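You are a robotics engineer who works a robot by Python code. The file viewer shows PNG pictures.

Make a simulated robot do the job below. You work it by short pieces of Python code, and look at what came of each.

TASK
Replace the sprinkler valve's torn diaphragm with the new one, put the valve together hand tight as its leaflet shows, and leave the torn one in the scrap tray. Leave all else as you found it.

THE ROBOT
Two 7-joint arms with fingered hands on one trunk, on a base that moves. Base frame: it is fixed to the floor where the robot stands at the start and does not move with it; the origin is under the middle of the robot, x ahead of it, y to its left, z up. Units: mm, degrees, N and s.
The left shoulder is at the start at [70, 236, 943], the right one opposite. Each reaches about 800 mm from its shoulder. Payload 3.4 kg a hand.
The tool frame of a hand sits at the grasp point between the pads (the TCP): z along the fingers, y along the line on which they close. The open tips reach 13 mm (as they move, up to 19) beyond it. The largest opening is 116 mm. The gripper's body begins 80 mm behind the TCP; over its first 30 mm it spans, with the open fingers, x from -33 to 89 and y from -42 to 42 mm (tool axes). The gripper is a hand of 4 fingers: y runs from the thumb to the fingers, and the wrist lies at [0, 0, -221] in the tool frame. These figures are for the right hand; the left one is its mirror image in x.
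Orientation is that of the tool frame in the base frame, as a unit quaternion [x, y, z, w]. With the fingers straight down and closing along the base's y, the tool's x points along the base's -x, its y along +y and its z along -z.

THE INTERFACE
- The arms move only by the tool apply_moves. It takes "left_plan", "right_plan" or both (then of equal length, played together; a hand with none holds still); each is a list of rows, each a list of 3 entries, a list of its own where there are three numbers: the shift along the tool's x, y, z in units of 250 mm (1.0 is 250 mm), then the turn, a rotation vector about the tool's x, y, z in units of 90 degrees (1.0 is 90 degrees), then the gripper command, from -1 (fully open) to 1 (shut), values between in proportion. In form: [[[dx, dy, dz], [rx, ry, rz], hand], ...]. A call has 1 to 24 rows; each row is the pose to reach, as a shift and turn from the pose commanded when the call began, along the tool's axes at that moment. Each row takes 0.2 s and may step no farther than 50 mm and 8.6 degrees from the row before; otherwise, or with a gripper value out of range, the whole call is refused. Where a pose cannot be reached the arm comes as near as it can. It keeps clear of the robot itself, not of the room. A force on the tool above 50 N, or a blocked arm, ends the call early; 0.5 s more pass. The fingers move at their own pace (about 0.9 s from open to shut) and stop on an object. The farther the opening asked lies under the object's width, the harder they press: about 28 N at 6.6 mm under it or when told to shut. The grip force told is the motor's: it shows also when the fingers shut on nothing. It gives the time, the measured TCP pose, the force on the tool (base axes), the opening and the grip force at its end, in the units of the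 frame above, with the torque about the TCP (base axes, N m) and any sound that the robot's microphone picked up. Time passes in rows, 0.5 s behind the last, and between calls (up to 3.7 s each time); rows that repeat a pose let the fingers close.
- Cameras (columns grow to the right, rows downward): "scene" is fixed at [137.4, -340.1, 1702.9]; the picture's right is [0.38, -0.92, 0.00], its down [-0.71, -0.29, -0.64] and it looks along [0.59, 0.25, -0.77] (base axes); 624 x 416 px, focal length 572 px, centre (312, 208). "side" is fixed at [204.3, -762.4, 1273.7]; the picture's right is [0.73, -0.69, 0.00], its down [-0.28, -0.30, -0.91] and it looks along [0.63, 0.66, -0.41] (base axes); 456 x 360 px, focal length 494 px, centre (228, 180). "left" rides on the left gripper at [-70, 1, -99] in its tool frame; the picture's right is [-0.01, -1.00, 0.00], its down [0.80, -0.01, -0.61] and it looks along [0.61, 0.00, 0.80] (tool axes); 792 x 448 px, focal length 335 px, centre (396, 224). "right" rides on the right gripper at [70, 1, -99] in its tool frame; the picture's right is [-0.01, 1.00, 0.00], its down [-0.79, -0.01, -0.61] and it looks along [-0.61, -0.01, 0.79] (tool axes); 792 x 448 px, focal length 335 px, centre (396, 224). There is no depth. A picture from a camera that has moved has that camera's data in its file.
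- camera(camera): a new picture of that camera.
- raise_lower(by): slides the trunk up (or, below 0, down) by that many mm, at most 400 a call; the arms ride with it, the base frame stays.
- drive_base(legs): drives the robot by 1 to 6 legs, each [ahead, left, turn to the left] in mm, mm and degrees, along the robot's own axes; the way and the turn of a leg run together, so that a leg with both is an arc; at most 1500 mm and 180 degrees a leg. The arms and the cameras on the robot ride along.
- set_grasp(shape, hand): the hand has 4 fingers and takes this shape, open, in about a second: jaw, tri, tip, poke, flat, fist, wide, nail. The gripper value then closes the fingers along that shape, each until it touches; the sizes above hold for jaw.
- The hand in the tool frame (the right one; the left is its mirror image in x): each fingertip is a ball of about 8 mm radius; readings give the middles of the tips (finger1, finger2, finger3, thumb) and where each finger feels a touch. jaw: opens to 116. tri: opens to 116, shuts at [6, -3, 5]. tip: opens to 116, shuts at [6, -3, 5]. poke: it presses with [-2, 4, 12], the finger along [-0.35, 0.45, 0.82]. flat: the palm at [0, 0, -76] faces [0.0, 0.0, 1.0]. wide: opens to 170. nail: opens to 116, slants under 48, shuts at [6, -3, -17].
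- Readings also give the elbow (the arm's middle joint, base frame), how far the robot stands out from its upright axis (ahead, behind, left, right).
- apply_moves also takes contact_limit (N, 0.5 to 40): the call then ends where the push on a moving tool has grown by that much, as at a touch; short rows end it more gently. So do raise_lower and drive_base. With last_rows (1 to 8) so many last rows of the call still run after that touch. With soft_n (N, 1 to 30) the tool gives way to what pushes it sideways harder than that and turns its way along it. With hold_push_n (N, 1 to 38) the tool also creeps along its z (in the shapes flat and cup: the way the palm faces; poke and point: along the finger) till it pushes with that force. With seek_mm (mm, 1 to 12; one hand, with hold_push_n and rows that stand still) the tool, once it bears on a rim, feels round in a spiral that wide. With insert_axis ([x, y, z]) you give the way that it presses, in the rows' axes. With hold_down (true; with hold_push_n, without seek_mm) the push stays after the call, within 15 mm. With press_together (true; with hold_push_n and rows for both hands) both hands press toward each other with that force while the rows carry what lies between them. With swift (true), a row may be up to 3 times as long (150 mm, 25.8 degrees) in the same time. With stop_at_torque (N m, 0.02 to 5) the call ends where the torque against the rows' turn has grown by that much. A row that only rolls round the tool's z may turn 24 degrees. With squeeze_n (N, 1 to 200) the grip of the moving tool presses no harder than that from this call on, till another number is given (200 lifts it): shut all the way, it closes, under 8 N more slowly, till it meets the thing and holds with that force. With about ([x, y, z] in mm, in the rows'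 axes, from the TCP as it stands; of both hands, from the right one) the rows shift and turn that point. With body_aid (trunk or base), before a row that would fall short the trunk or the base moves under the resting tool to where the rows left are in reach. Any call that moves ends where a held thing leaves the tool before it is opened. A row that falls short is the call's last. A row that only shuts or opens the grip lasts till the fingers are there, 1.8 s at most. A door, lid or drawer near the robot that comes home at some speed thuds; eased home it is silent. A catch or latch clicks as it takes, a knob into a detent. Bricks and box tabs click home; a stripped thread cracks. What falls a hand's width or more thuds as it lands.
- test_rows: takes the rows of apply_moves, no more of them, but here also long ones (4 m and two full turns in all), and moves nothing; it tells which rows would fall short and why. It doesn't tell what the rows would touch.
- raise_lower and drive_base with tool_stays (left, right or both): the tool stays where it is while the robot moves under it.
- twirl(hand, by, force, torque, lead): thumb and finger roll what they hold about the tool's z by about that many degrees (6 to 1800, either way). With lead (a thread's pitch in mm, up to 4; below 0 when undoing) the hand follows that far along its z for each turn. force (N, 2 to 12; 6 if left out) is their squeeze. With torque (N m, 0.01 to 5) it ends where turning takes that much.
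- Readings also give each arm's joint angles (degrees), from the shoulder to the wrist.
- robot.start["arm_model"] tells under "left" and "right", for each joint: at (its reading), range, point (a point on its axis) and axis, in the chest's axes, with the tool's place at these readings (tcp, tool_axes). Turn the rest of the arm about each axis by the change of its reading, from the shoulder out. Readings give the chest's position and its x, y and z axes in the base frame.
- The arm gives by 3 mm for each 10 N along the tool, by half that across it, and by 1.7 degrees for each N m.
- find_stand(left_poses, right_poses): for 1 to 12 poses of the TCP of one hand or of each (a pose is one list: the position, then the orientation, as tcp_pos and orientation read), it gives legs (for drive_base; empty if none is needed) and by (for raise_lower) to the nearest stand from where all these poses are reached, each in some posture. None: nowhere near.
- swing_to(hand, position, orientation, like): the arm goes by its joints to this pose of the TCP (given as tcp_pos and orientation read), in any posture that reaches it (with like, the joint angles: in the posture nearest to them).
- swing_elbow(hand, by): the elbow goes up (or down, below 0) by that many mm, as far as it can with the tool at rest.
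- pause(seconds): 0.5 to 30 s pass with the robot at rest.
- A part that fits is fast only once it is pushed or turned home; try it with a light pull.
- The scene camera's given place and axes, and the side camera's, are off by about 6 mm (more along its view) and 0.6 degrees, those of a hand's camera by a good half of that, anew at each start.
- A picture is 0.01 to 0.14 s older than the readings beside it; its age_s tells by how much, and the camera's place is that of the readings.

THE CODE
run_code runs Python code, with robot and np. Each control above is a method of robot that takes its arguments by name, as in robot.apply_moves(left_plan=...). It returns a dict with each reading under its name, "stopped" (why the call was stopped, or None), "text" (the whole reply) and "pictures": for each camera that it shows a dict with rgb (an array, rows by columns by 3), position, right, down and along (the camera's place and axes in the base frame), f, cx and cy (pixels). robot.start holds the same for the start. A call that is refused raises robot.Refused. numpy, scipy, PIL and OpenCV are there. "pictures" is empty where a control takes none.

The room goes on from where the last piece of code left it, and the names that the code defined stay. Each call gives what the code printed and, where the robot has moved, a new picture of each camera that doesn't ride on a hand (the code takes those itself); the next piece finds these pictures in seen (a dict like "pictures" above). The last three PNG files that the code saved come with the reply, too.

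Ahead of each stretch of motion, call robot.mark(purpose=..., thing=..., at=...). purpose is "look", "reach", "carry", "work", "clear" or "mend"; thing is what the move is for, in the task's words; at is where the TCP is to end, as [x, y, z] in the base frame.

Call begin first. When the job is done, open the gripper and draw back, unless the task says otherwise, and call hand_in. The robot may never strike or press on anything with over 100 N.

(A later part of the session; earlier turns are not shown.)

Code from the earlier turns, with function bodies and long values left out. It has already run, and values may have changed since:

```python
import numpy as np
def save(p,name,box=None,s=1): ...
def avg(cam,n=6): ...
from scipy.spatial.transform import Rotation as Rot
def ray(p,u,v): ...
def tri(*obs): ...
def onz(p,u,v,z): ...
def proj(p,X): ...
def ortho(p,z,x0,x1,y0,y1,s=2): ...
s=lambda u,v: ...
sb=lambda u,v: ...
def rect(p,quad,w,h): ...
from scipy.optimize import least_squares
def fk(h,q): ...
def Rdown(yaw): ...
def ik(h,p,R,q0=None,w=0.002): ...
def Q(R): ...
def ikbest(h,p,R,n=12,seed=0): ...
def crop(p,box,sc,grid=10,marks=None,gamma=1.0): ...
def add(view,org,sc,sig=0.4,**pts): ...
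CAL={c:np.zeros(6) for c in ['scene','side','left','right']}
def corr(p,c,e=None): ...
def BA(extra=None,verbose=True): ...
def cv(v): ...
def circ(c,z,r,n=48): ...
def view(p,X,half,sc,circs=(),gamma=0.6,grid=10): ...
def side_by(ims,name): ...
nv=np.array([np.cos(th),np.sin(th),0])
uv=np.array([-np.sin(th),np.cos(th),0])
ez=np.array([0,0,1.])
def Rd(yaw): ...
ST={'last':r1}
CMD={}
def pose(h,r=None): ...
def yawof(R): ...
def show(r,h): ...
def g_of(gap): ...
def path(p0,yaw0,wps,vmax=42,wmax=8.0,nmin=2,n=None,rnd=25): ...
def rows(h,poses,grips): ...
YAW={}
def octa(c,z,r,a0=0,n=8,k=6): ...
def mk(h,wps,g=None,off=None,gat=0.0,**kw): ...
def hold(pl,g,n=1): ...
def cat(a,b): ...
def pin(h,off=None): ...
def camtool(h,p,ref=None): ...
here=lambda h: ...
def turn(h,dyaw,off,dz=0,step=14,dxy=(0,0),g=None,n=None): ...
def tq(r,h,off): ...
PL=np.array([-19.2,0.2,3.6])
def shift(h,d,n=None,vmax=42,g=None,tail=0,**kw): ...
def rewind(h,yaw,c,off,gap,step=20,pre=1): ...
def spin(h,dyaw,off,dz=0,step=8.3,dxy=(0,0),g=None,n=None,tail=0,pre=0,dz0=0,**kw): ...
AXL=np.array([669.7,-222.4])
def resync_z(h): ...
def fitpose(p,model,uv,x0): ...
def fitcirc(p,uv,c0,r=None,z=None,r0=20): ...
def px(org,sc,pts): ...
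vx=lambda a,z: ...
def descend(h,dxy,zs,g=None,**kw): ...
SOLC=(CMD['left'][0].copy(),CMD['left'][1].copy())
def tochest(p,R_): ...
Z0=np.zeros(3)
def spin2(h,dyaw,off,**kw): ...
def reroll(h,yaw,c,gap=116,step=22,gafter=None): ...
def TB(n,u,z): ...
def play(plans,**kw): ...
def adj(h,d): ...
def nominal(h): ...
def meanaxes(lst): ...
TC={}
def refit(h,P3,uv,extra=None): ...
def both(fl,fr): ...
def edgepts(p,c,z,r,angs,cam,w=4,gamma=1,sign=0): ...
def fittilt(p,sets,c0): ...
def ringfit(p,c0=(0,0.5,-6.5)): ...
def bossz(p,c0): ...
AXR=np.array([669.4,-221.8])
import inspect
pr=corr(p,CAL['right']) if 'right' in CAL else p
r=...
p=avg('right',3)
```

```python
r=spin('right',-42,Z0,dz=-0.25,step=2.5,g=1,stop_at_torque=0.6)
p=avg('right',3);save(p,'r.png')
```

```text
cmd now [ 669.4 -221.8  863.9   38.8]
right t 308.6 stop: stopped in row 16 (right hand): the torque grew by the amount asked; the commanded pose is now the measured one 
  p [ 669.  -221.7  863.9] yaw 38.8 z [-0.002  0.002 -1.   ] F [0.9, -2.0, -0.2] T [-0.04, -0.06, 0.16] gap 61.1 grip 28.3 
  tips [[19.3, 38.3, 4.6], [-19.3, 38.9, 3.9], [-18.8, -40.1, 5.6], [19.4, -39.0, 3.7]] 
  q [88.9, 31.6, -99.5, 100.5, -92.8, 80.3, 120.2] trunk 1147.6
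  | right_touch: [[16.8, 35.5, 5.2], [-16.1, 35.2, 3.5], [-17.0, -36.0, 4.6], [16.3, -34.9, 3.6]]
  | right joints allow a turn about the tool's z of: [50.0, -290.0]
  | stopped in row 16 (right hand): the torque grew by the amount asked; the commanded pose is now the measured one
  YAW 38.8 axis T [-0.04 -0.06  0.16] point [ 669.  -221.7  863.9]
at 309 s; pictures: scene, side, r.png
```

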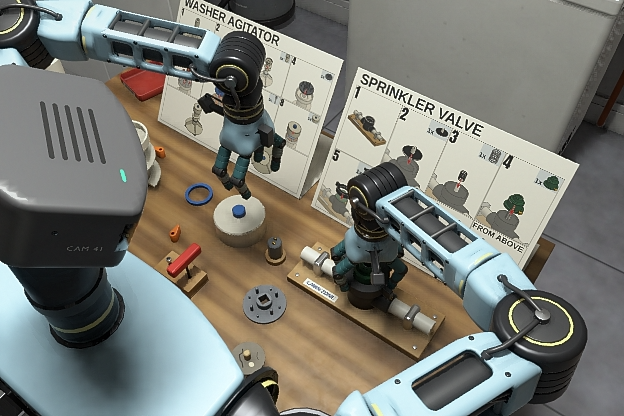

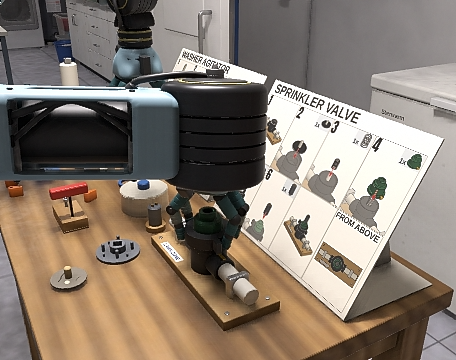

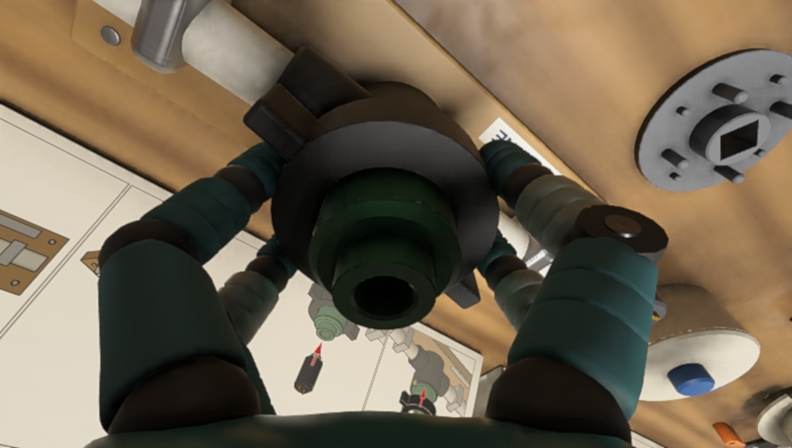

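```python
pr=corr(p,CAL['right'])
for uv_ in [(258,118),(290,147)]:
    X=onz(pr,*uv_,868);d=X[:2]-AXR
    print(uv_,X.round(1),'r %.1f'%np.linalg.norm(d),'az(rel nv) %.1f'%np.degrees(np.arctan2(d@uv[:2],d@nv[:2])))
robot.mark(purpose="work",thing="light pull on the ring nut",at=[669.4,-221.8,866.4])
r=shift('right',[0,0,2.5],n=2,tail=1)
crop(p,(220,60,360,180),5,10,None,0.6).save('a.png')
```

```text
(258, 118) [ 649.1 -270.2  868. ] r 52.5 az(rel nv) -99.2
(290, 147) [ 654.1 -259.7  868. ] r 40.9 az(rel nv) -98.4
  read-cmd right [-0.4  0.1 -2.4]
right t 309.8 stop: None 
  p [ 669.  -221.7  864. ] yaw 38.7 z [-0.004  0.001 -1.   ] F [-2.3, -2.1, -0.1] T [-0.01, -0.08, 0.21] gap 61.2 grip 27.8 
  tips [[19.3, 38.3, 4.6], [-19.3, 38.9, 3.9], [-18.8, -40.1, 5.6], [19.4, -39.0, 3.7]] 
  q [88.9, 31.5, -99.4, 100.5, -92.7, 80.4, 120.3] trunk 1147.5
  | right_touch: [[17.2, 35.1, 4.5], [-16.3, 35.0, 3.9], [-17.3, -35.9, 4.7], [16.8, -35.2, 4.5]]
  | right joints allow a turn about the tool's z of: [50.0, -290.0]
at 310 s; pictures: scene, side, a.png
```

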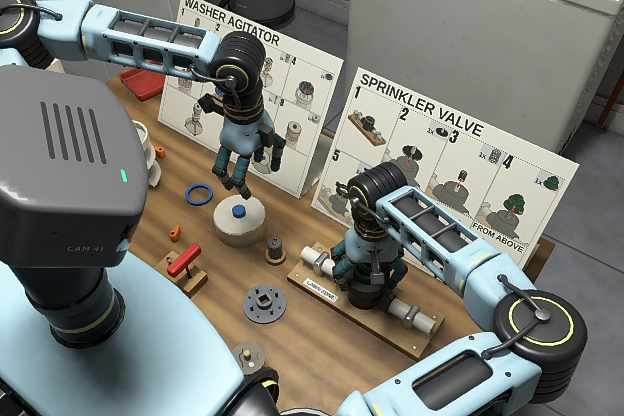

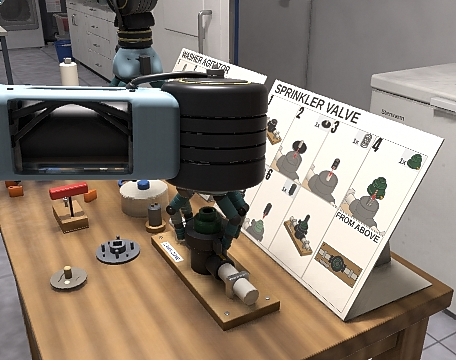

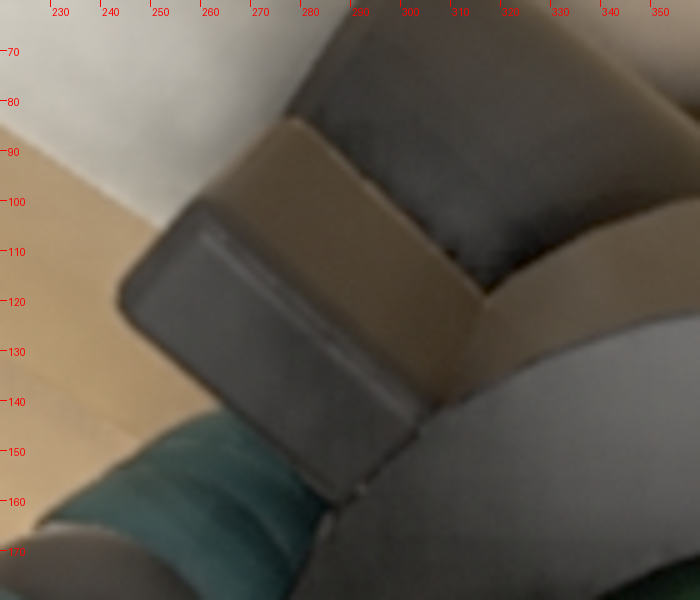

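```python
r=shift('right',[0,0,2.5],n=2,tail=2)
print(r['text'])
```

```text
read-cmd right [-0.3  0.  -4.7]
right t 311.3 stop: None 
  p [ 669.1 -221.8  864.2] yaw 38.7 z [-0.004  0.001 -1.   ] F [-2.2, -1.5, -5.3] T [-0.02, -0.05, 0.24] gap 61.2 grip 28.5 
  tips [[19.3, 38.3, 4.6], [-19.3, 38.9, 3.9], [-18.8, -40.1, 5.6], [19.4, -39.0, 3.7]] 
  q [89.0, 31.5, -99.4, 100.6, -92.7, 80.4, 120.4] trunk 1147.5
  | right_mean force: [-2.05, -1.53, -5.06]
  | right_touch: [[16.5, 35.0, 4.9], [-15.3, 35.4, 4.0], [-17.2, -36.0, 4.8], [17.1, -34.9, 4.0]]
  | right joints allow a turn about the tool's z of: [50.0, -290.0]
t: 311.3
left_tcp_pos: [700.5, -0.2, 999.8]
left_orientation: [-0.619, 0.785, -0.001, 0.0]
left_ft_force: [0.0, 0.4, 0.1]
left_mean force: [0.02, 0.11, -0.16]
left_wrist_torque: [0.0, -0.02, -0.01]
left_finger_gap: 59.1
left_grip_force: 0.1
left_shape: tri
left_fingertips: [[-18.5, 37.9, 5.6], [18.7, 37.8, 4.4], [19.4, -38.1, 4.7], [-18.1, -37.2, 4.6]]
left_joint angles: [122.0, 40.8, -112.9, 110.4, -68.1, 81.2, 63.4]
left_elbow: [601.0, 291.7, 1254.9]
right_tcp_pos: [669.1, -221.8, 864.2]
right_orientation: [-0.217, 0.976, 0.001, -0.002]
right_ft_force: [-2.2, -1.5, -5.3]
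right_mean force: [-2.05, -1.53, -5.06]
right_wrist_torque: [-0.02, -0.05, 0.24]
right_finger_gap: 61.2
right_grip_force: 28.5
right_shape: jaw
right_fingertips: [[19.3, 38.3, 4.6], [-19.3, 38.9, 3.9], [-18.8, -40.1, 5.6], [19.4, -39.0, 3.7]]
right_touch: [[16.5, 35.0, 4.9], [-15.3, 35.4, 4.0], [-17.2, -36.0, 4.8], [17.1, -34.9, 4.0]]
right_joint angles: [89.0, 31.5, -99.4, 100.6, -92.7, 80.4, 120.4]
right_elbow: [471.5, -454.3, 1138.0]
right joints allow a turn about the tool's z of: [50.0, -290.0]
trunk travel left (down, up): [-655.0, 285.0]
robot x, y, heading: [247.9, -32.6, -13.7]
stands out: [518.0, 263.0, 464.0, 420.0]
chest position: [253.7, -31.3, 1147.5]
chest axes: [[0.9711, -0.2385, -0.0039], [0.2385, 0.9711, 0.0005], [0.0037, -0.0014, 1.0]]
at 311 s; pictures: scene, side
```

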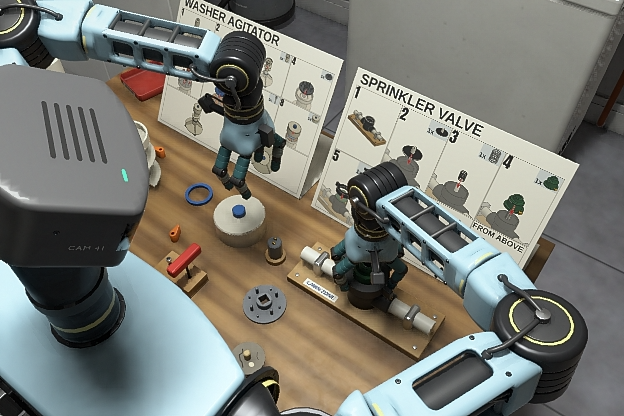

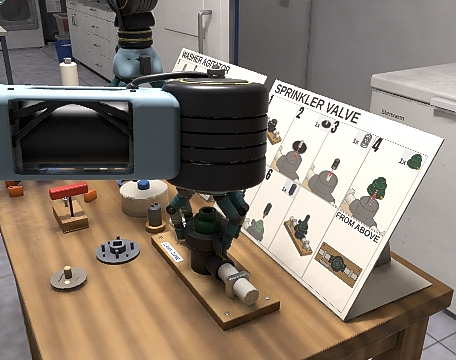

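```python
print(SOLC, PL)
pl_=corr(avg('left',4),CAL['left']);save(pl_,'l.png')
S0=np.array([696.5,-33.4,829.])
print(proj(pl_,S0))
try:
    view(pl_,S0,(70,60),6,[circ(S0[:2],829,13.5)],gamma=0.6).save('a.png')
except Exception as e: print(e)
sc=corr(avg('scene',4),CAL['scene'])
view(sc,S0,(30,30),12,[circ(S0[:2],829,13.5)],gamma=0.6).save('b.png')
```

```text
(array([715.10867963, -40.12033637, 825.1       ]), array([[ 0.971961  , -0.23514211,  0.        ],
       [-0.23514211, -0.971961  ,  0.        ],
       [ 0.        ,  0.        , -1.        ]])) [-19.2   0.2   3.6]
[402.02554593 126.02433959]
at 311 s; pictures: l.png, a.png, b.png
```

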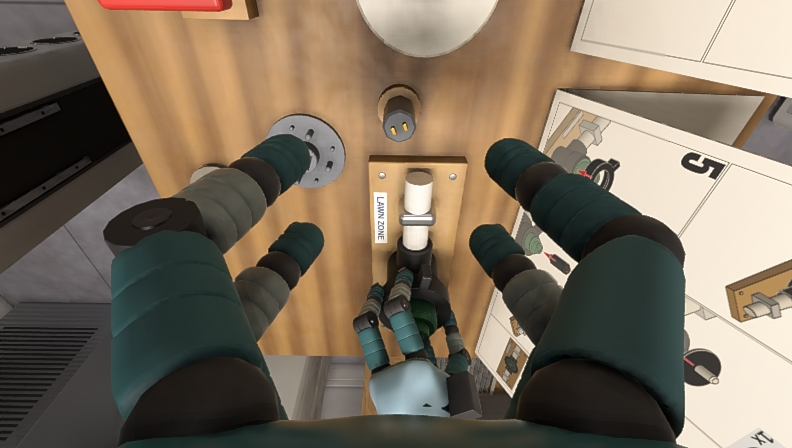

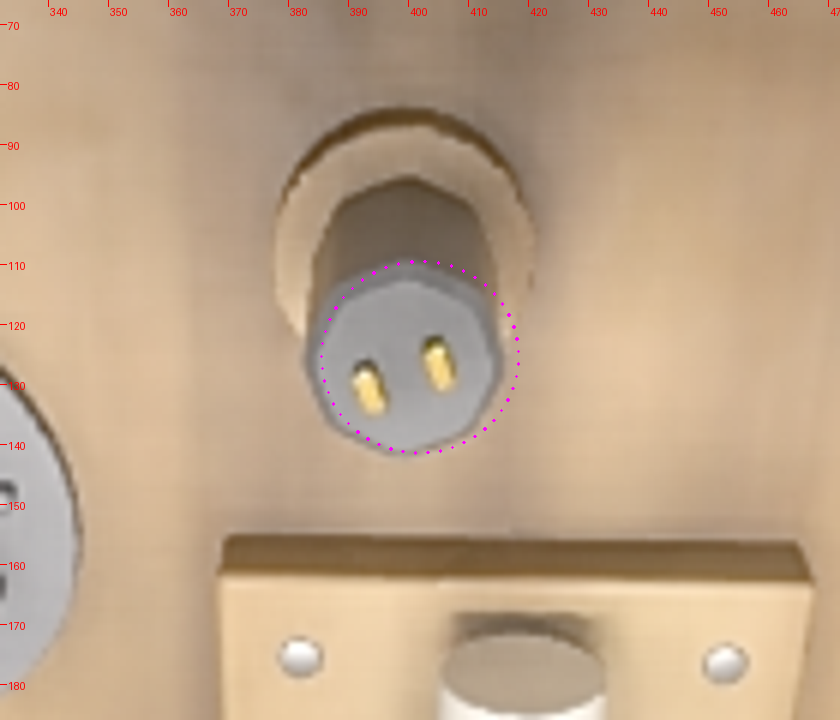

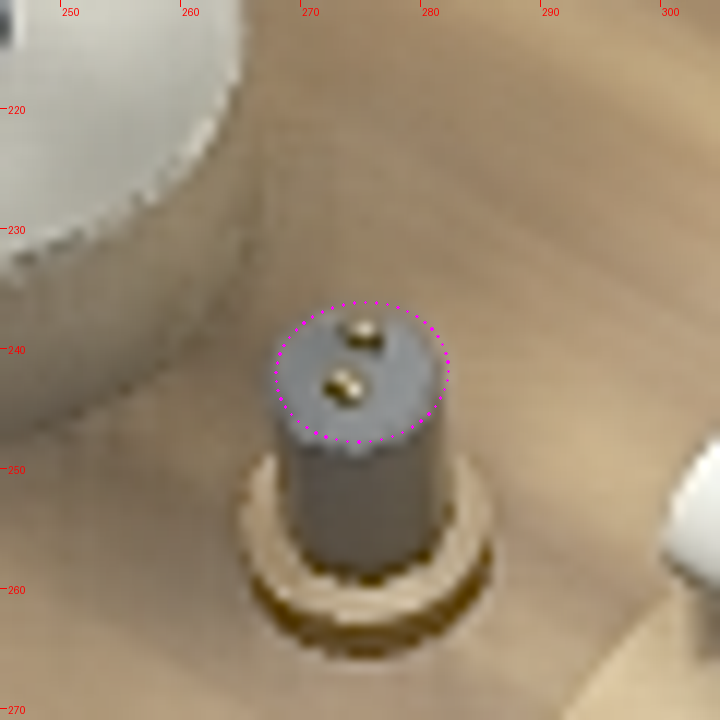

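```python
S1=onz(pl_,399.3,126,829);print(S1)
RR=np.r_[AXR,950.]-210*uv
robot.mark(purpose="clear",thing="ring nut",at=list(map(float,RR)))
p0,R0=CMD['right'];gO=g_of(116)
pr_=mk('right',[(np.r_[AXR,925.],45),(RR,90)],g=gO,n=12)
pr_=cat(([(p0-ez*3,R0)],[gO],[YAW['right']]),pr_)
print([np.r_[p.round(0),round(y)].tolist() for (p,_),y in zip(pr_[0],pr_[2])])
pl2=mk('left',[(np.r_[S1[:2],868.],172)],off=PL,g=g_of(40),n=13)
print([np.r_[p.round(0),round(y)].tolist() for (p,_),y in zip(pl2[0],pl2[2])])
print(robot.test_rows(left_plan=rows('left',pl2[0],pl2[1]),right_plan=rows('right',pr_[0],pr_[1]))['text'])
```

```text
[694.3 -32.9 829. ]
[[669.0, -222.0, 866.0, 39.0], [669.0, -222.0, 881.0, 40.0], [669.0, -222.0, 903.0, 43.0], [667.0, -233.0, 924.0, 47.0], [661.0, -256.0, 929.0, 52.0], [656.0, -279.0, 932.0, 58.0], [650.0, -303.0, 935.0, 63.0], [644.0, -326.0, 938.0, 68.0], [638.0, -350.0, 941.0, 73.0], [633.0, -373.0, 944.0, 78.0], [627.0, -397.0, 946.0, 84.0], [623.0, -415.0, 949.0, 88.0], [620.0, -426.0, 950.0, 90.0]]
[[700.0, 0.0, 995.0, 93.0], [701.0, -4.0, 986.0, 99.0], [703.0, -8.0, 975.0, 106.0], [705.0, -13.0, 964.0, 113.0], [706.0, -17.0, 953.0, 120.0], [707.0, -21.0, 941.0, 127.0], [709.0, -24.0, 930.0, 135.0], [710.0, -28.0, 919.0, 142.0], [711.0, -31.0, 908.0, 149.0], [711.0, -34.0, 897.0, 156.0], [712.0, -37.0, 886.0, 163.0], [712.0, -39.0, 877.0, 169.0], [712.0, -40.0, 872.0, 172.0]]
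every row is in reach
left fingertips at the last pose, as now bent (base frame): [[682.0, -70.0, 866.0], [717.0, -84.0, 866.0], [745.0, -13.0, 866.0], [711.0, 1.0, 867.0]]
right fingertips at the last pose, as now bent (base frame): [[576.0, -435.0, 944.0], [585.0, -398.0, 945.0], [662.0, -417.0, 944.0], [652.0, -453.0, 945.0]]
at 311 s; pictures: scene, side
```

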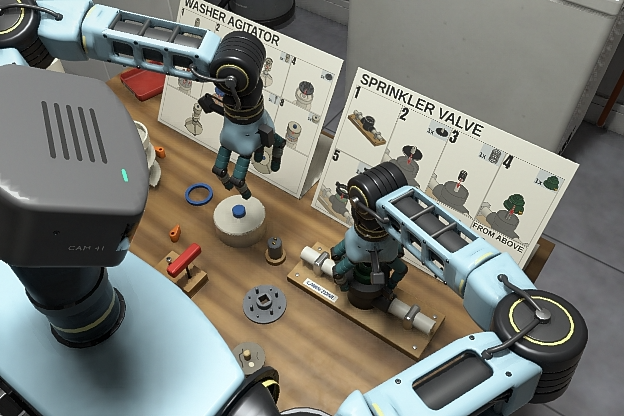

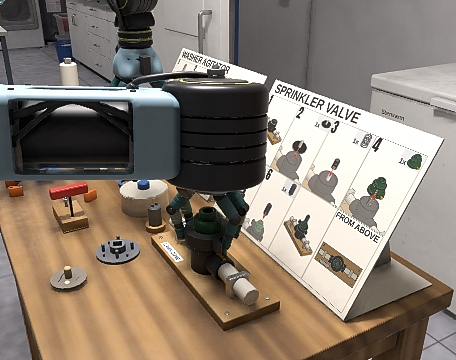

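```python
pr_=mk('right',[(np.r_[AXR,925.],45),(RR,90)],g=gO,n=13)
pr_=cat(([(p0,R0)],[gO],[YAW['right']]),pr_)
pl2=cat(([CMD['left']],[g_of(40)],[YAW['left']]),pl2)
r=play({'left':pl2,'right':pr_},squeeze_n=200);show(r,'left');show(r,'right')
pl_=corr(avg('left',4),CAL['left']);save(pl_,'l.png')
pr=corr(avg('right',4),CAL['right']);save(pr,'r.png')
view(pl_,S1,(90,70),5,[circ(S1[:2],829,13.5)],gamma=0.6).save('a.png')
```

```text
read-cmd left [ 1.  -0.9  0.3]
  read-cmd right [-1.4  0.2 -1. ]
left t 317.6 stop: None 
  p [713.2 -40.7 871.9] yaw 172.0 z [-0.003 -0.004 -1.   ] F [-0.1, 0.1, 0.3] T [0.02, 0.02, 0.01] gap 39.0 grip 0.1 
  tips [[-20.0, 27.4, 5.2], [18.6, 27.6, 5.3], [18.9, -28.0, 4.6], [-17.8, -28.1, 5.0]] 
  q [112.3, 26.4, -126.3, 102.4, -73.9, 61.3, 147.8] trunk 1149.1
  | left joints allow a turn about the tool's z of: [320.0, -30.0]
  | right joints allow a turn about the tool's z of: [130.0, -210.0]
right t 317.6 stop: None 
  p [ 618.6 -425.7  949. ] yaw 89.5 z [-0.002  0.006 -1.   ] F [-0.3, 0.6, -0.3] T [0.0, -0.01, -0.01] gap 115.2 grip 0.0 
  tips [[19.2, 65.6, 5.5], [-19.1, 66.6, 5.1], [-18.7, -66.3, 4.3], [19.1, -66.2, 3.4]] 
  q [95.5, 66.5, -92.7, 108.1, -87.0, 91.5, 41.9] trunk 1149.1
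  | left joints allow a turn about the tool's z of: [320.0, -30.0]
  | right joints allow a turn about the tool's z of: [130.0, -210.0]
at 318 s; pictures: scene, side, l.png, r.png, a.png
```

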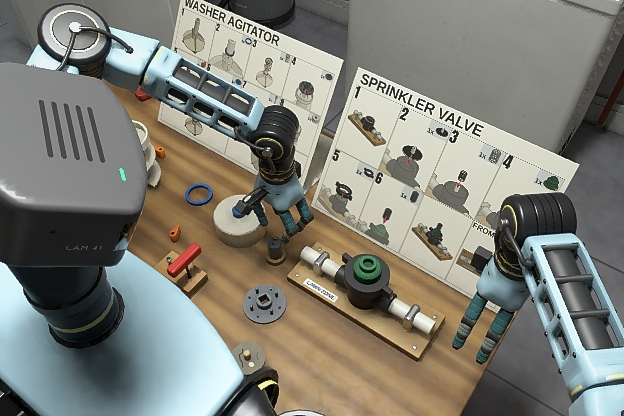

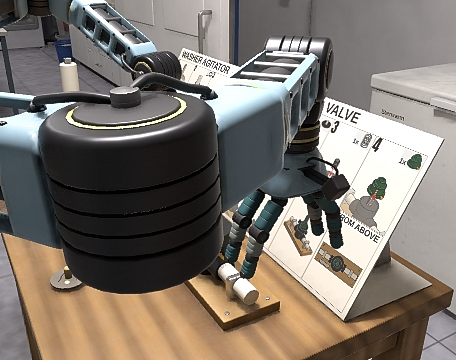

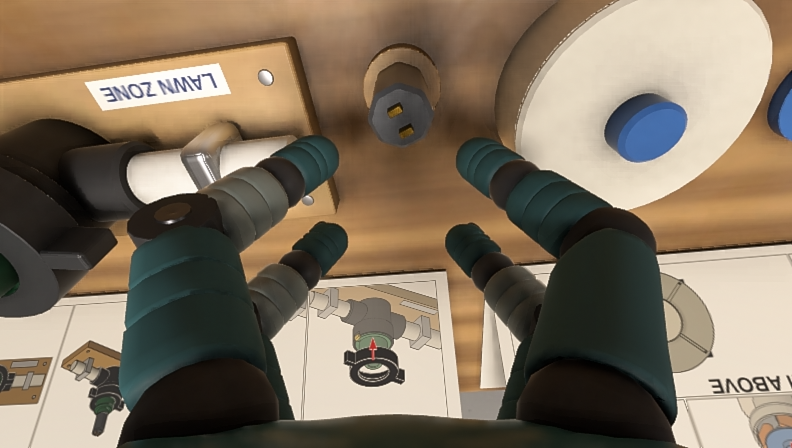

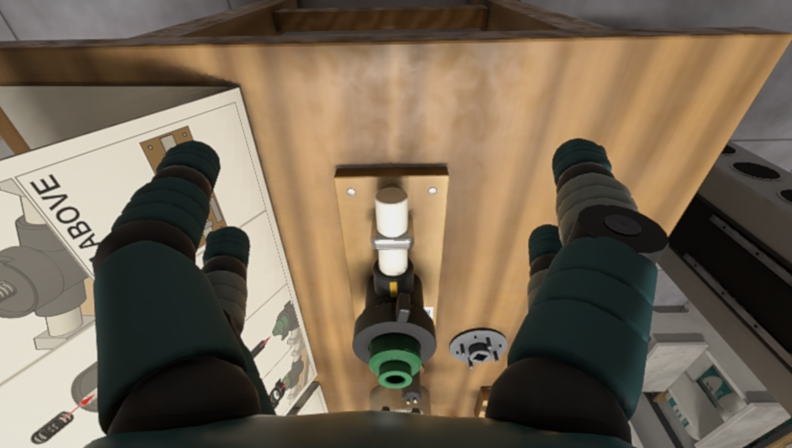

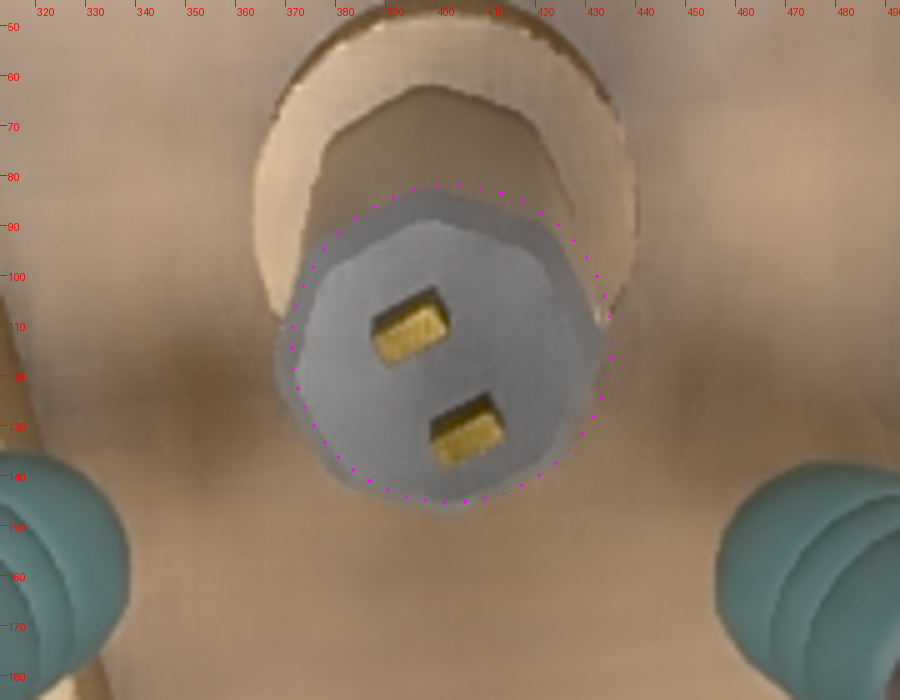

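```python
vs=[(399,83),(422,91),(434.5,113),(425,138),(402,147.5),(379,141),(367.5,117),(375,93)]
V=np.array([onz(pl_,*v,828) for v in vs]);c=V.mean(0);print('centre',c.round(1),'r',np.linalg.norm(V-c,axis=1).round(1))
az=np.degrees(np.arctan2((V-c)@uv,(V-c)@nv));print(az.round(1),(az%45).round(1))
print('pinch now',pin('left',PL))
for nm,v,z in [('pipe end a',(298,137),820),('board corner',(296,38),796),('board corner2',(339,213),796),('cap edge top',(515,150),820),('cap edge bot',(497,120),779)]:
    X=onz(pl_,*v,z);d=X-c;print(nm,X.round(1),'n %.1f u %.1f'%(d@nv,d@uv))
```

```text
centre [694.6 -34.2 828. ] r [13.6 13.6 14.4 14.7 14.2 14.7 14.1 14.2]
[ 175.8  133.3   88.9   41.5   -4.2  -47.6  -96.1 -139.9] [40.8 43.3 43.9 41.5 40.8 42.4 38.9 40.1]
pinch now [695.3 -33.8 868.3]
pipe end a [689.4 -83.7 820. ] n 6.6 u -49.3
board corner [654.3 -70.3 796. ] n -30.6 u -44.5
board corner2 [749.8 -96.5 796. ] n 68.3 u -47.5
cap edge top [731.8  10.4 820. ] n 25.7 u 52.2
cap edge bot [732.6  11.1 779. ] n 26.3 u 53.0
at 318 s; pictures: none, as the robot has not moved
```

```python
tg=np.array([693.8,-33.4,817.])
robot.mark(purpose="reach",thing="solenoid",at=list(map(float,tg-Rd(166)@PL)))
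pl2=mk('left',[(tg,166)],off=PL,n=5)
pl2=hold(pl2,1,2)
r=play({'left':pl2});show(r,'left')
pl_=corr(avg('left',4),CAL['left']);save(pl_,'l.png')
```

```text
read-cmd left [-0.3 -1.7 -0.8]
left t 320.5 stop: None 
  p [710.6 -43.8 819.8] yaw 166.2 z [ 0.001 -0.004 -1.   ] F [0.9, 1.2, 0.2] T [0.0, 0.0, -0.01] gap 16.0 grip 13.7 
  tips [[-19.3, 20.0, 4.8], [18.8, 7.9, 5.4], [19.2, -6.5, 4.4], [-17.6, -22.3, 4.3]] 
  q [105.9, 23.5, -128.5, 99.3, -78.7, 56.6, 143.9] trunk 1149.1
  | left_mean force: [0.24, 0.81, 0.4]
  | left_touch: [-, -, -, [-17.9, -15.4, 4.1]]
  | left joints allow a turn about the tool's z of: [310.0, -30.0]
at 321 s; pictures: scene, side, l.png
```

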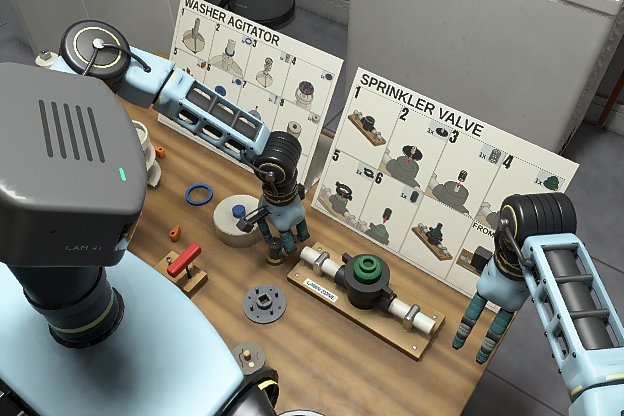

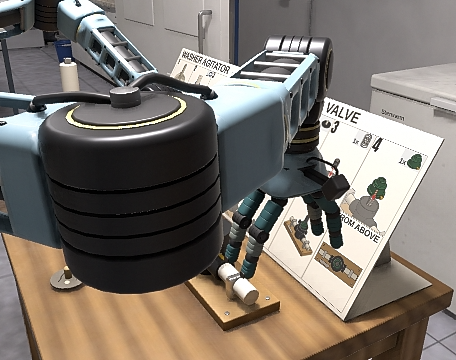

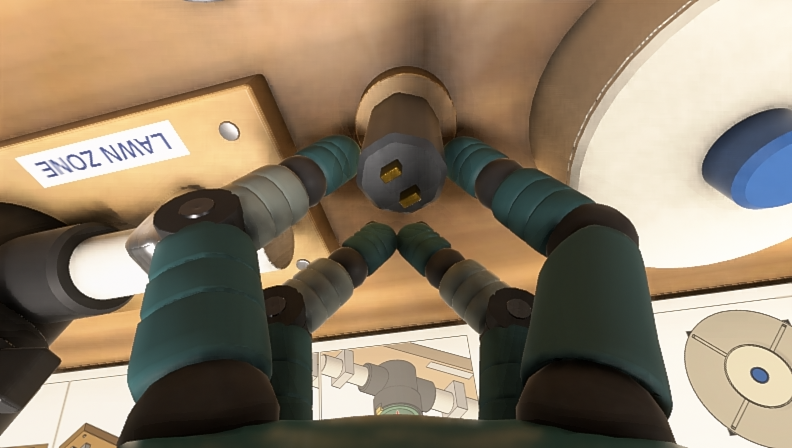

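```python
for i in range(3):
    q=robot.camera(camera='left');print([l for l in q['text'].split('\n') if l.startswith('left_') and ('touch' in l or 'grip' in l or 'tips' in l or 'force' in l)])
crop(pl_,(300,50,500,260),4,10,None,0.6).save('a.png')
```

```text
[]
[]
[]
at 321 s; pictures: a.png
```

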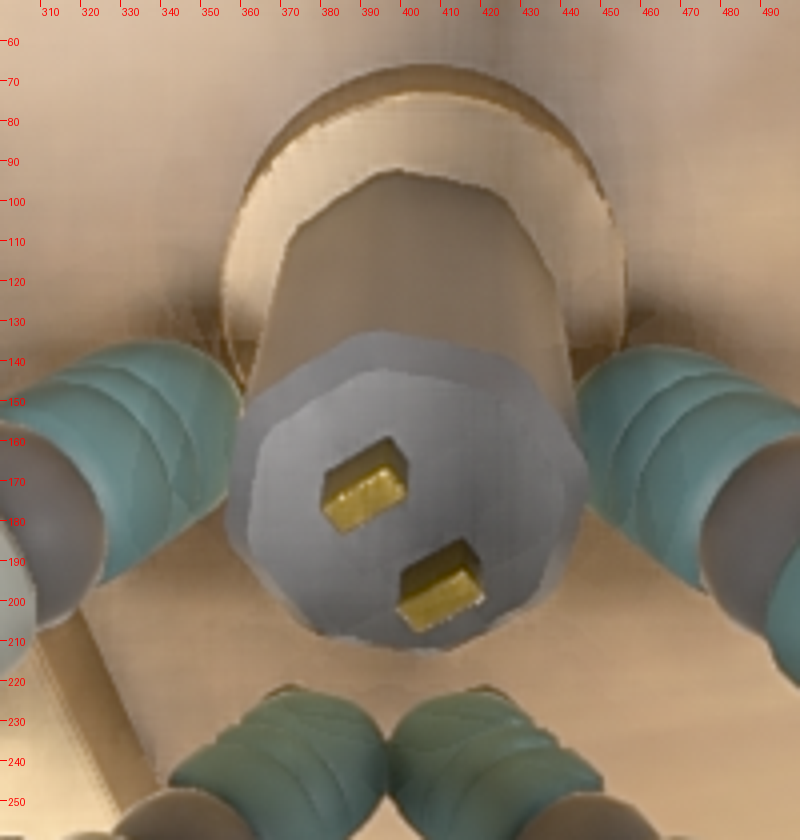

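```python
r=robot.pause(seconds=0.5);ST['last']=r;show(r,'left')
```

```text
left t 321.0 stop: None 
  p [710.7 -43.8 819.4] yaw 166.2 z [ 0.001 -0.004 -1.   ] F [0.0, 0.9, 0.5] T [0.04, -0.05, -0.03] gap 17.1 grip 27.8 
  tips [[-19.3, 17.9, 3.2], [18.1, 4.3, 3.5], [19.6, -5.3, 4.1], [-18.1, -18.9, 3.6]] 
  q [105.9, 23.5, -128.5, 99.3, -78.8, 56.5, 143.9] trunk 1149.0
  | left_mean force: [0.15, 0.37, -0.13]
  | left_touch: [[-19.1, 13.3, 4.1], -, -, [-17.4, -14.4, 4.0]]
at 321 s; pictures: scene, side
```

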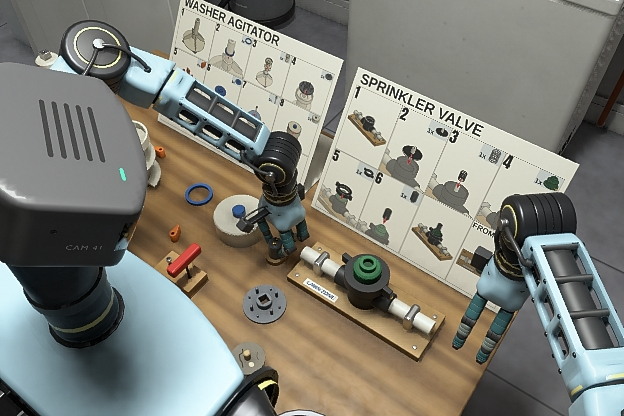

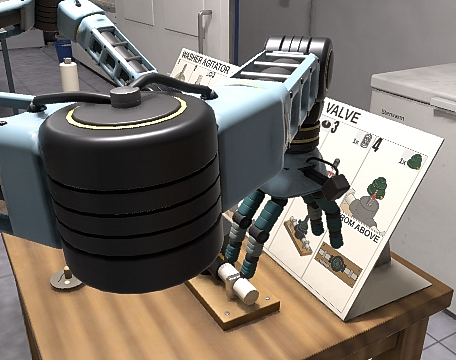

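```python
c0=CMD['left'][0]+CMD['left'][1]@PL
tg=np.r_[AXL,952.]
robot.mark(purpose="carry",thing="solenoid",at=list(map(float,np.r_[AXL,931.]-Rd(180)@PL)))
pl2=mk('left',[(c0+ez*60,166),(c0-50*uv+ez*130,172),(tg+ez*6+uv*10,180),(tg,180)],off=PL,n=12)
print([np.r_[(p+R@PL).round(0),round(y)].tolist() for (p,R),y in zip(pl2[0],pl2[2])])
print(robot.test_rows(left_plan=rows('left',pl2[0],pl2[1]))['text'])
```

```text
[[694.0, -33.0, 829.0, 166.0], [694.0, -33.0, 851.0, 166.0], [693.0, -37.0, 877.0, 167.0], [690.0, -50.0, 901.0, 168.0], [686.0, -65.0, 923.0, 170.0], [683.0, -84.0, 942.0, 172.0], [680.0, -109.0, 949.0, 174.0], [678.0, -136.0, 952.0, 175.0], [676.0, -163.0, 954.0, 177.0], [674.0, -190.0, 956.0, 179.0], [672.0, -212.0, 957.0, 180.0], [670.0, -222.0, 952.0, 180.0]]
every row is in reach
left fingertips at the last pose, as now bent (base frame): [[667.0, -241.0, 951.0], [708.0, -237.0, 952.0], [710.0, -228.0, 951.0], [677.0, -206.0, 952.0]]
at 321 s; pictures: scene, side
```

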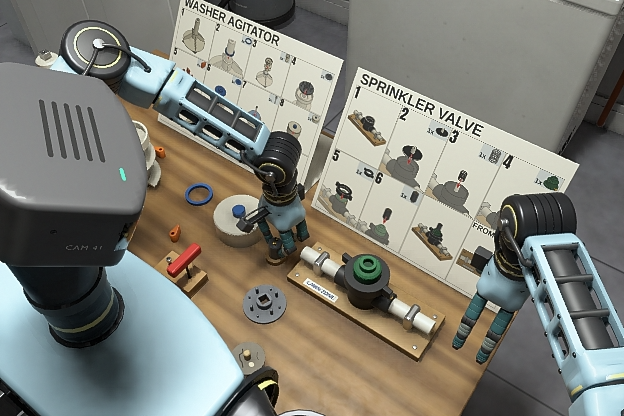

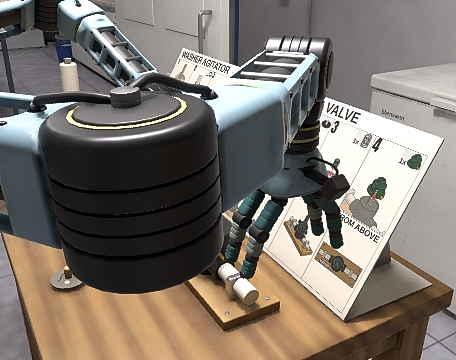

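```python
pl_grip=corr(avg('left',4),CAL['left'])
pl2=mk('left',[(c0+ez*60,166),(c0-50*uv+ez*130,172),(tg+ez*4+uv*10,180),(tg-ez*4,180)],off=PL,n=13)
r=play({'left':pl2});show(r,'left');print(pin('left',PL))
pl_=corr(avg('left',5),CAL['left']);save(pl_,'l.png')
pr=corr(avg('right',5),CAL['right'])
view(pr,np.r_[AXL,905],(60,50),8,[circ(AXL,900.5,8.5)],gamma=0.6).save('a.png')
sc=corr(avg('scene',5),CAL['scene'])
view(sc,np.r_[AXL,910],(35,35),12,[circ(AXL,900.5,8.5)],gamma=0.6).save('b.png')
```

```text
read-cmd left [ 3.  -3.3  0.3]
left t 324.1 stop: None 
  p [ 691.4 -230.   951.9] yaw -180.0 z [ 0. -0. -1.] F [-0.5, -0.5, -0.4] T [-0.02, -0.05, -0.03] gap 17.1 grip 27.4 
  tips [[-19.3, 17.9, 3.2], [18.1, 4.3, 3.5], [19.6, -5.3, 4.1], [-18.1, -18.9, 3.6]] 
  q [110.0, -7.3, -113.0, 65.6, -60.8, 76.5, 155.6] trunk 1150.0
  | left_touch: [[-19.1, 12.8, 3.8], -, -, [-17.8, -14.2, 4.4]]
  | left joints allow a turn about the tool's z of: [330.0, -20.0]
[ 672.7 -225.7  948.3]
at 324 s; pictures: scene, side, l.png, a.png, b.png
```

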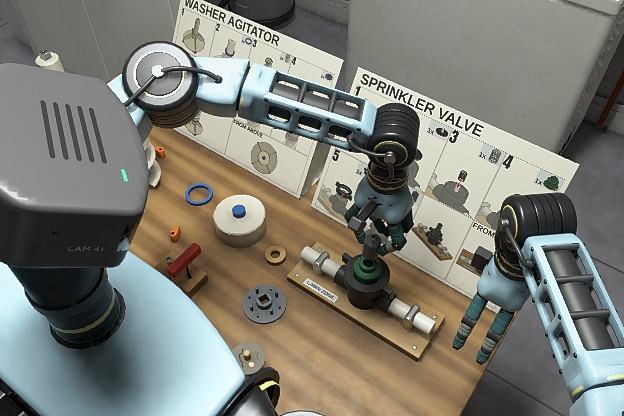

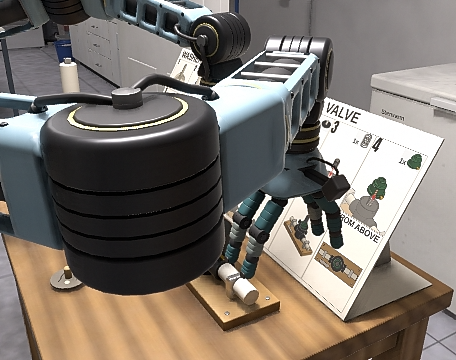

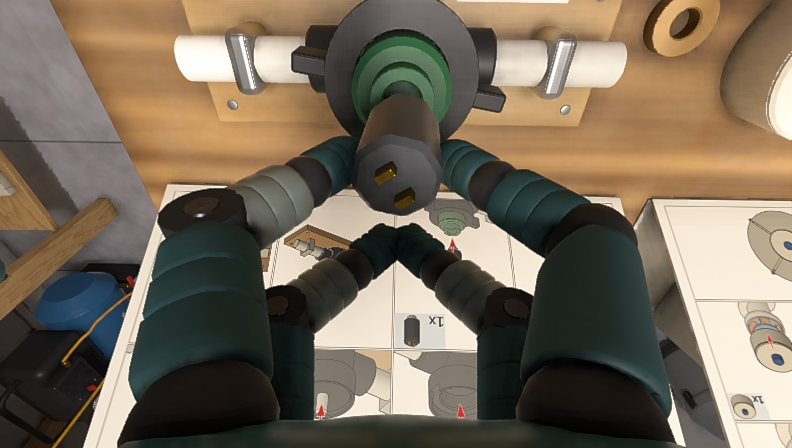

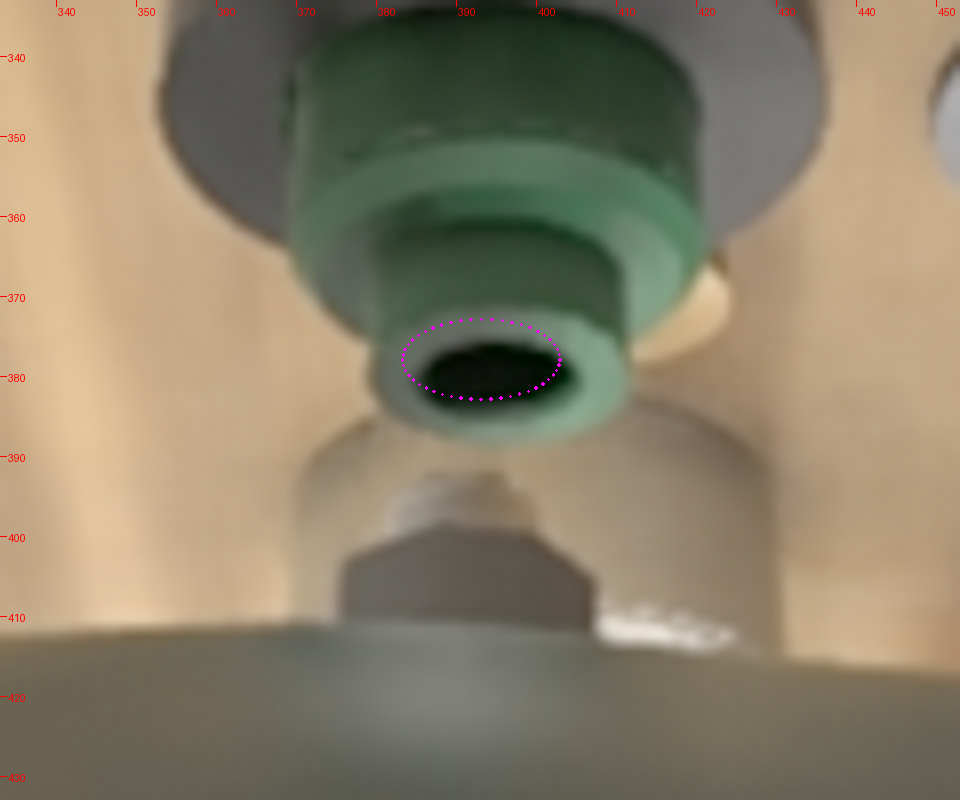

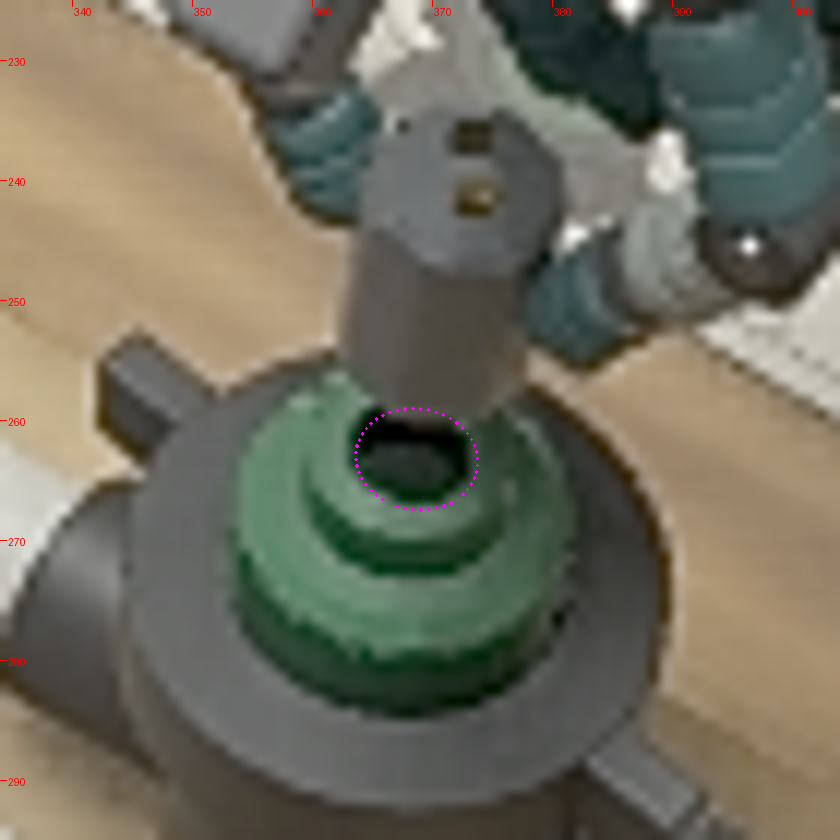

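```python
crop(pl_,(310,0,490,225),4.5,10,None,0.55).save('a.png')
```

```text
at 324 s; pictures: a.png
```

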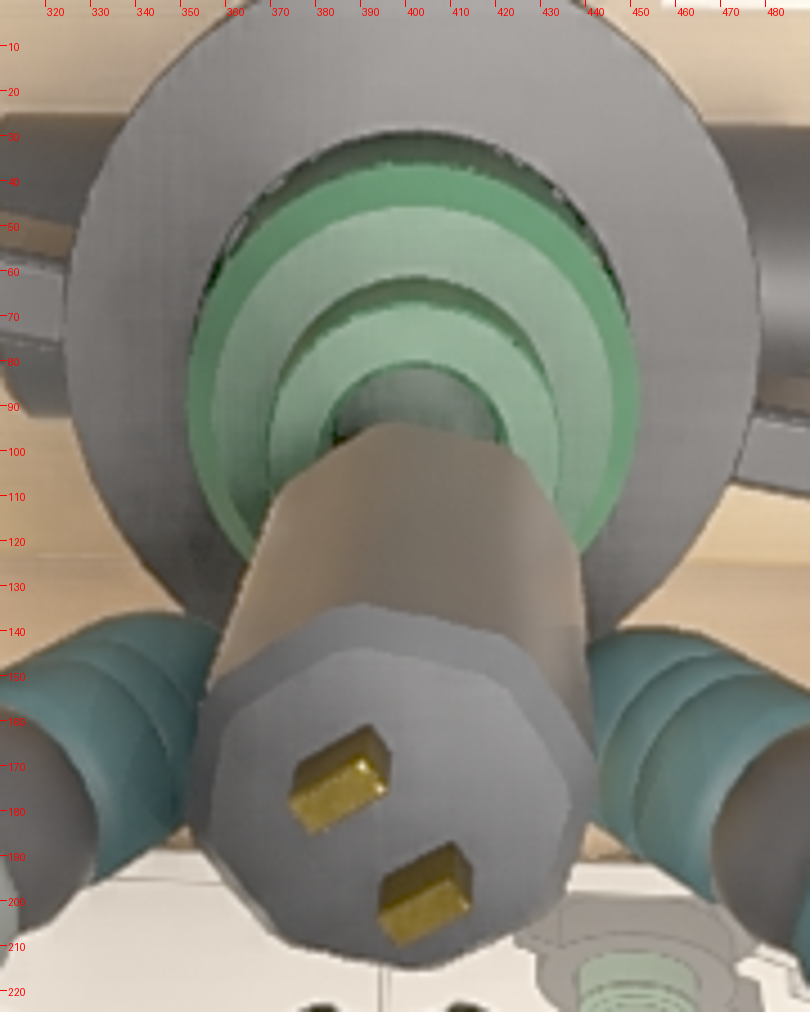

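```python
o=(310,0);s=4.5
hole=px(o,s,[(320,440),(335,400),(365,372),(417,361),(465,375),(497,405),(510,440)])
boss=px(o,s,[(268,440),(280,385),(318,332),(370,305),(417,299),(480,312),(530,355),(556,410),(562,455)])
cone=px(o,s,[(210,400),(230,310),(290,242),(350,213),(415,205),(490,218),(560,268),(600,330),(614,400)])
ring=px(o,s,[(63,310),(80,200),(140,95),(235,8),(590,8),(690,100),(745,210),(761,320),(735,470),(680,560),(100,480),(150,570)])
print('hole',fitcirc(pl_,hole,np.r_[AXL,900.5],z=900.5,r0=8))
print('boss',fitcirc(pl_,boss,np.r_[AXL,900.5],z=900.5,r0=13))
print('cone',fitcirc(pl_,cone,np.r_[AXL,890],z=890,r0=18))
print('ring',fitcirc(pl_,ring,np.r_[AXL,870],z=870.5,r0=35))
def octfit(cam,obs,c0,a0,Rc=14.07):
    # obs: (k, depth below top, radius, (u,v))
    def model(x,k,d,rr):
        Rr=Rot.from_rotvec([x[3],x[4],0]).as_matrix();a=np.radians(x[5]+45*k)
        return x[:3]+Rr@np.array([rr*np.cos(a),rr*np.sin(a),-d])
    f=lambda x:np.concatenate([np.array(proj(cam,model(x,k,d,rr)))-np.array(w) for k,d,rr,w in obs])
    o_=least_squares(f,np.r_[c0,0,0,a0]);x=o_.x
    Rr=Rot.from_rotvec([x[3],x[4],0]).as_matrix()
    return x,Rr,np.abs(o_.fun).max()
top=px(o,s,[(360,603),(508,634),(597,775),(425,968),(282,942),(187,835),(205,690)]);ks=[0,-1,-2,-4,-5,-6,-7]
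bot=px(o,s,[(395,422),(510,450),(285,482)]);kb=[0,-1,-7]
obs=[(k,2,14.07,w) for k,w in zip(ks,top)]+[(k,40,14.07,w) for k,w in zip(kb,bot)]
x,Rr,e=octfit(pl_,obs,np.array([672.,-225,960]),180-13.6+12)
print(x.round(2),e,'axis',Rr[:,2].round(3),'stub bottom',(x[:3]-49*Rr[:,2]).round(1),'pinch lvl',(x[:3]-12*Rr[:,2]).round(1))
```

```text
hole (array([ 669.97, -223.  ,  900.5 ]), np.float64(9.49), np.float64(0.13))
boss (array([ 669.42, -222.9 ,  900.5 ]), np.float64(14.34), np.float64(0.17))
cone (array([ 669.88, -223.22,  890.  ]), np.float64(20.95), np.float64(0.3))
ring (array([ 669.84, -222.85,  870.5 ]), np.float64(39.21), np.float64(0.58))
[ 6.7265e+02 -2.2611e+02  9.6311e+02  7.0000e-02 -1.0000e-02  1.7804e+02] 2.9878419915887093 axis [-0.012 -0.065  0.998] stub bottom [ 673.3 -222.9  914.2] pinch lvl [ 672.8 -225.3  951.1]
at 324 s; pictures: none, as the robot has not moved
```

```python
def octpts(x,Rr,d,rr): return np.array([x[:3]+Rr@np.array([rr*np.cos(np.radians(x[5]+45*k)),rr*np.sin(np.radians(x[5]+45*k)),-d]) for k in range(8)])
mk_=np.concatenate([proj(pl_,octpts(x,Rr,2,14.07)),proj(pl_,octpts(x,Rr,40,14.07))])
side_by([crop(pl_grip,(340,55,470,225),5.5,10,None,0.45),crop(pl_,(340,55,470,225),5.5,10,mk_,0.45)],'a.png')
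print('nadir',proj(pl_,pl_['position']-ez*1000),proj(pl_grip,pl_grip['position']-ez*1000))
```

```text
nadir [397.21543971 -33.02261908] [399.26545548 -33.52164189]
at 324 s; pictures: a.png
```

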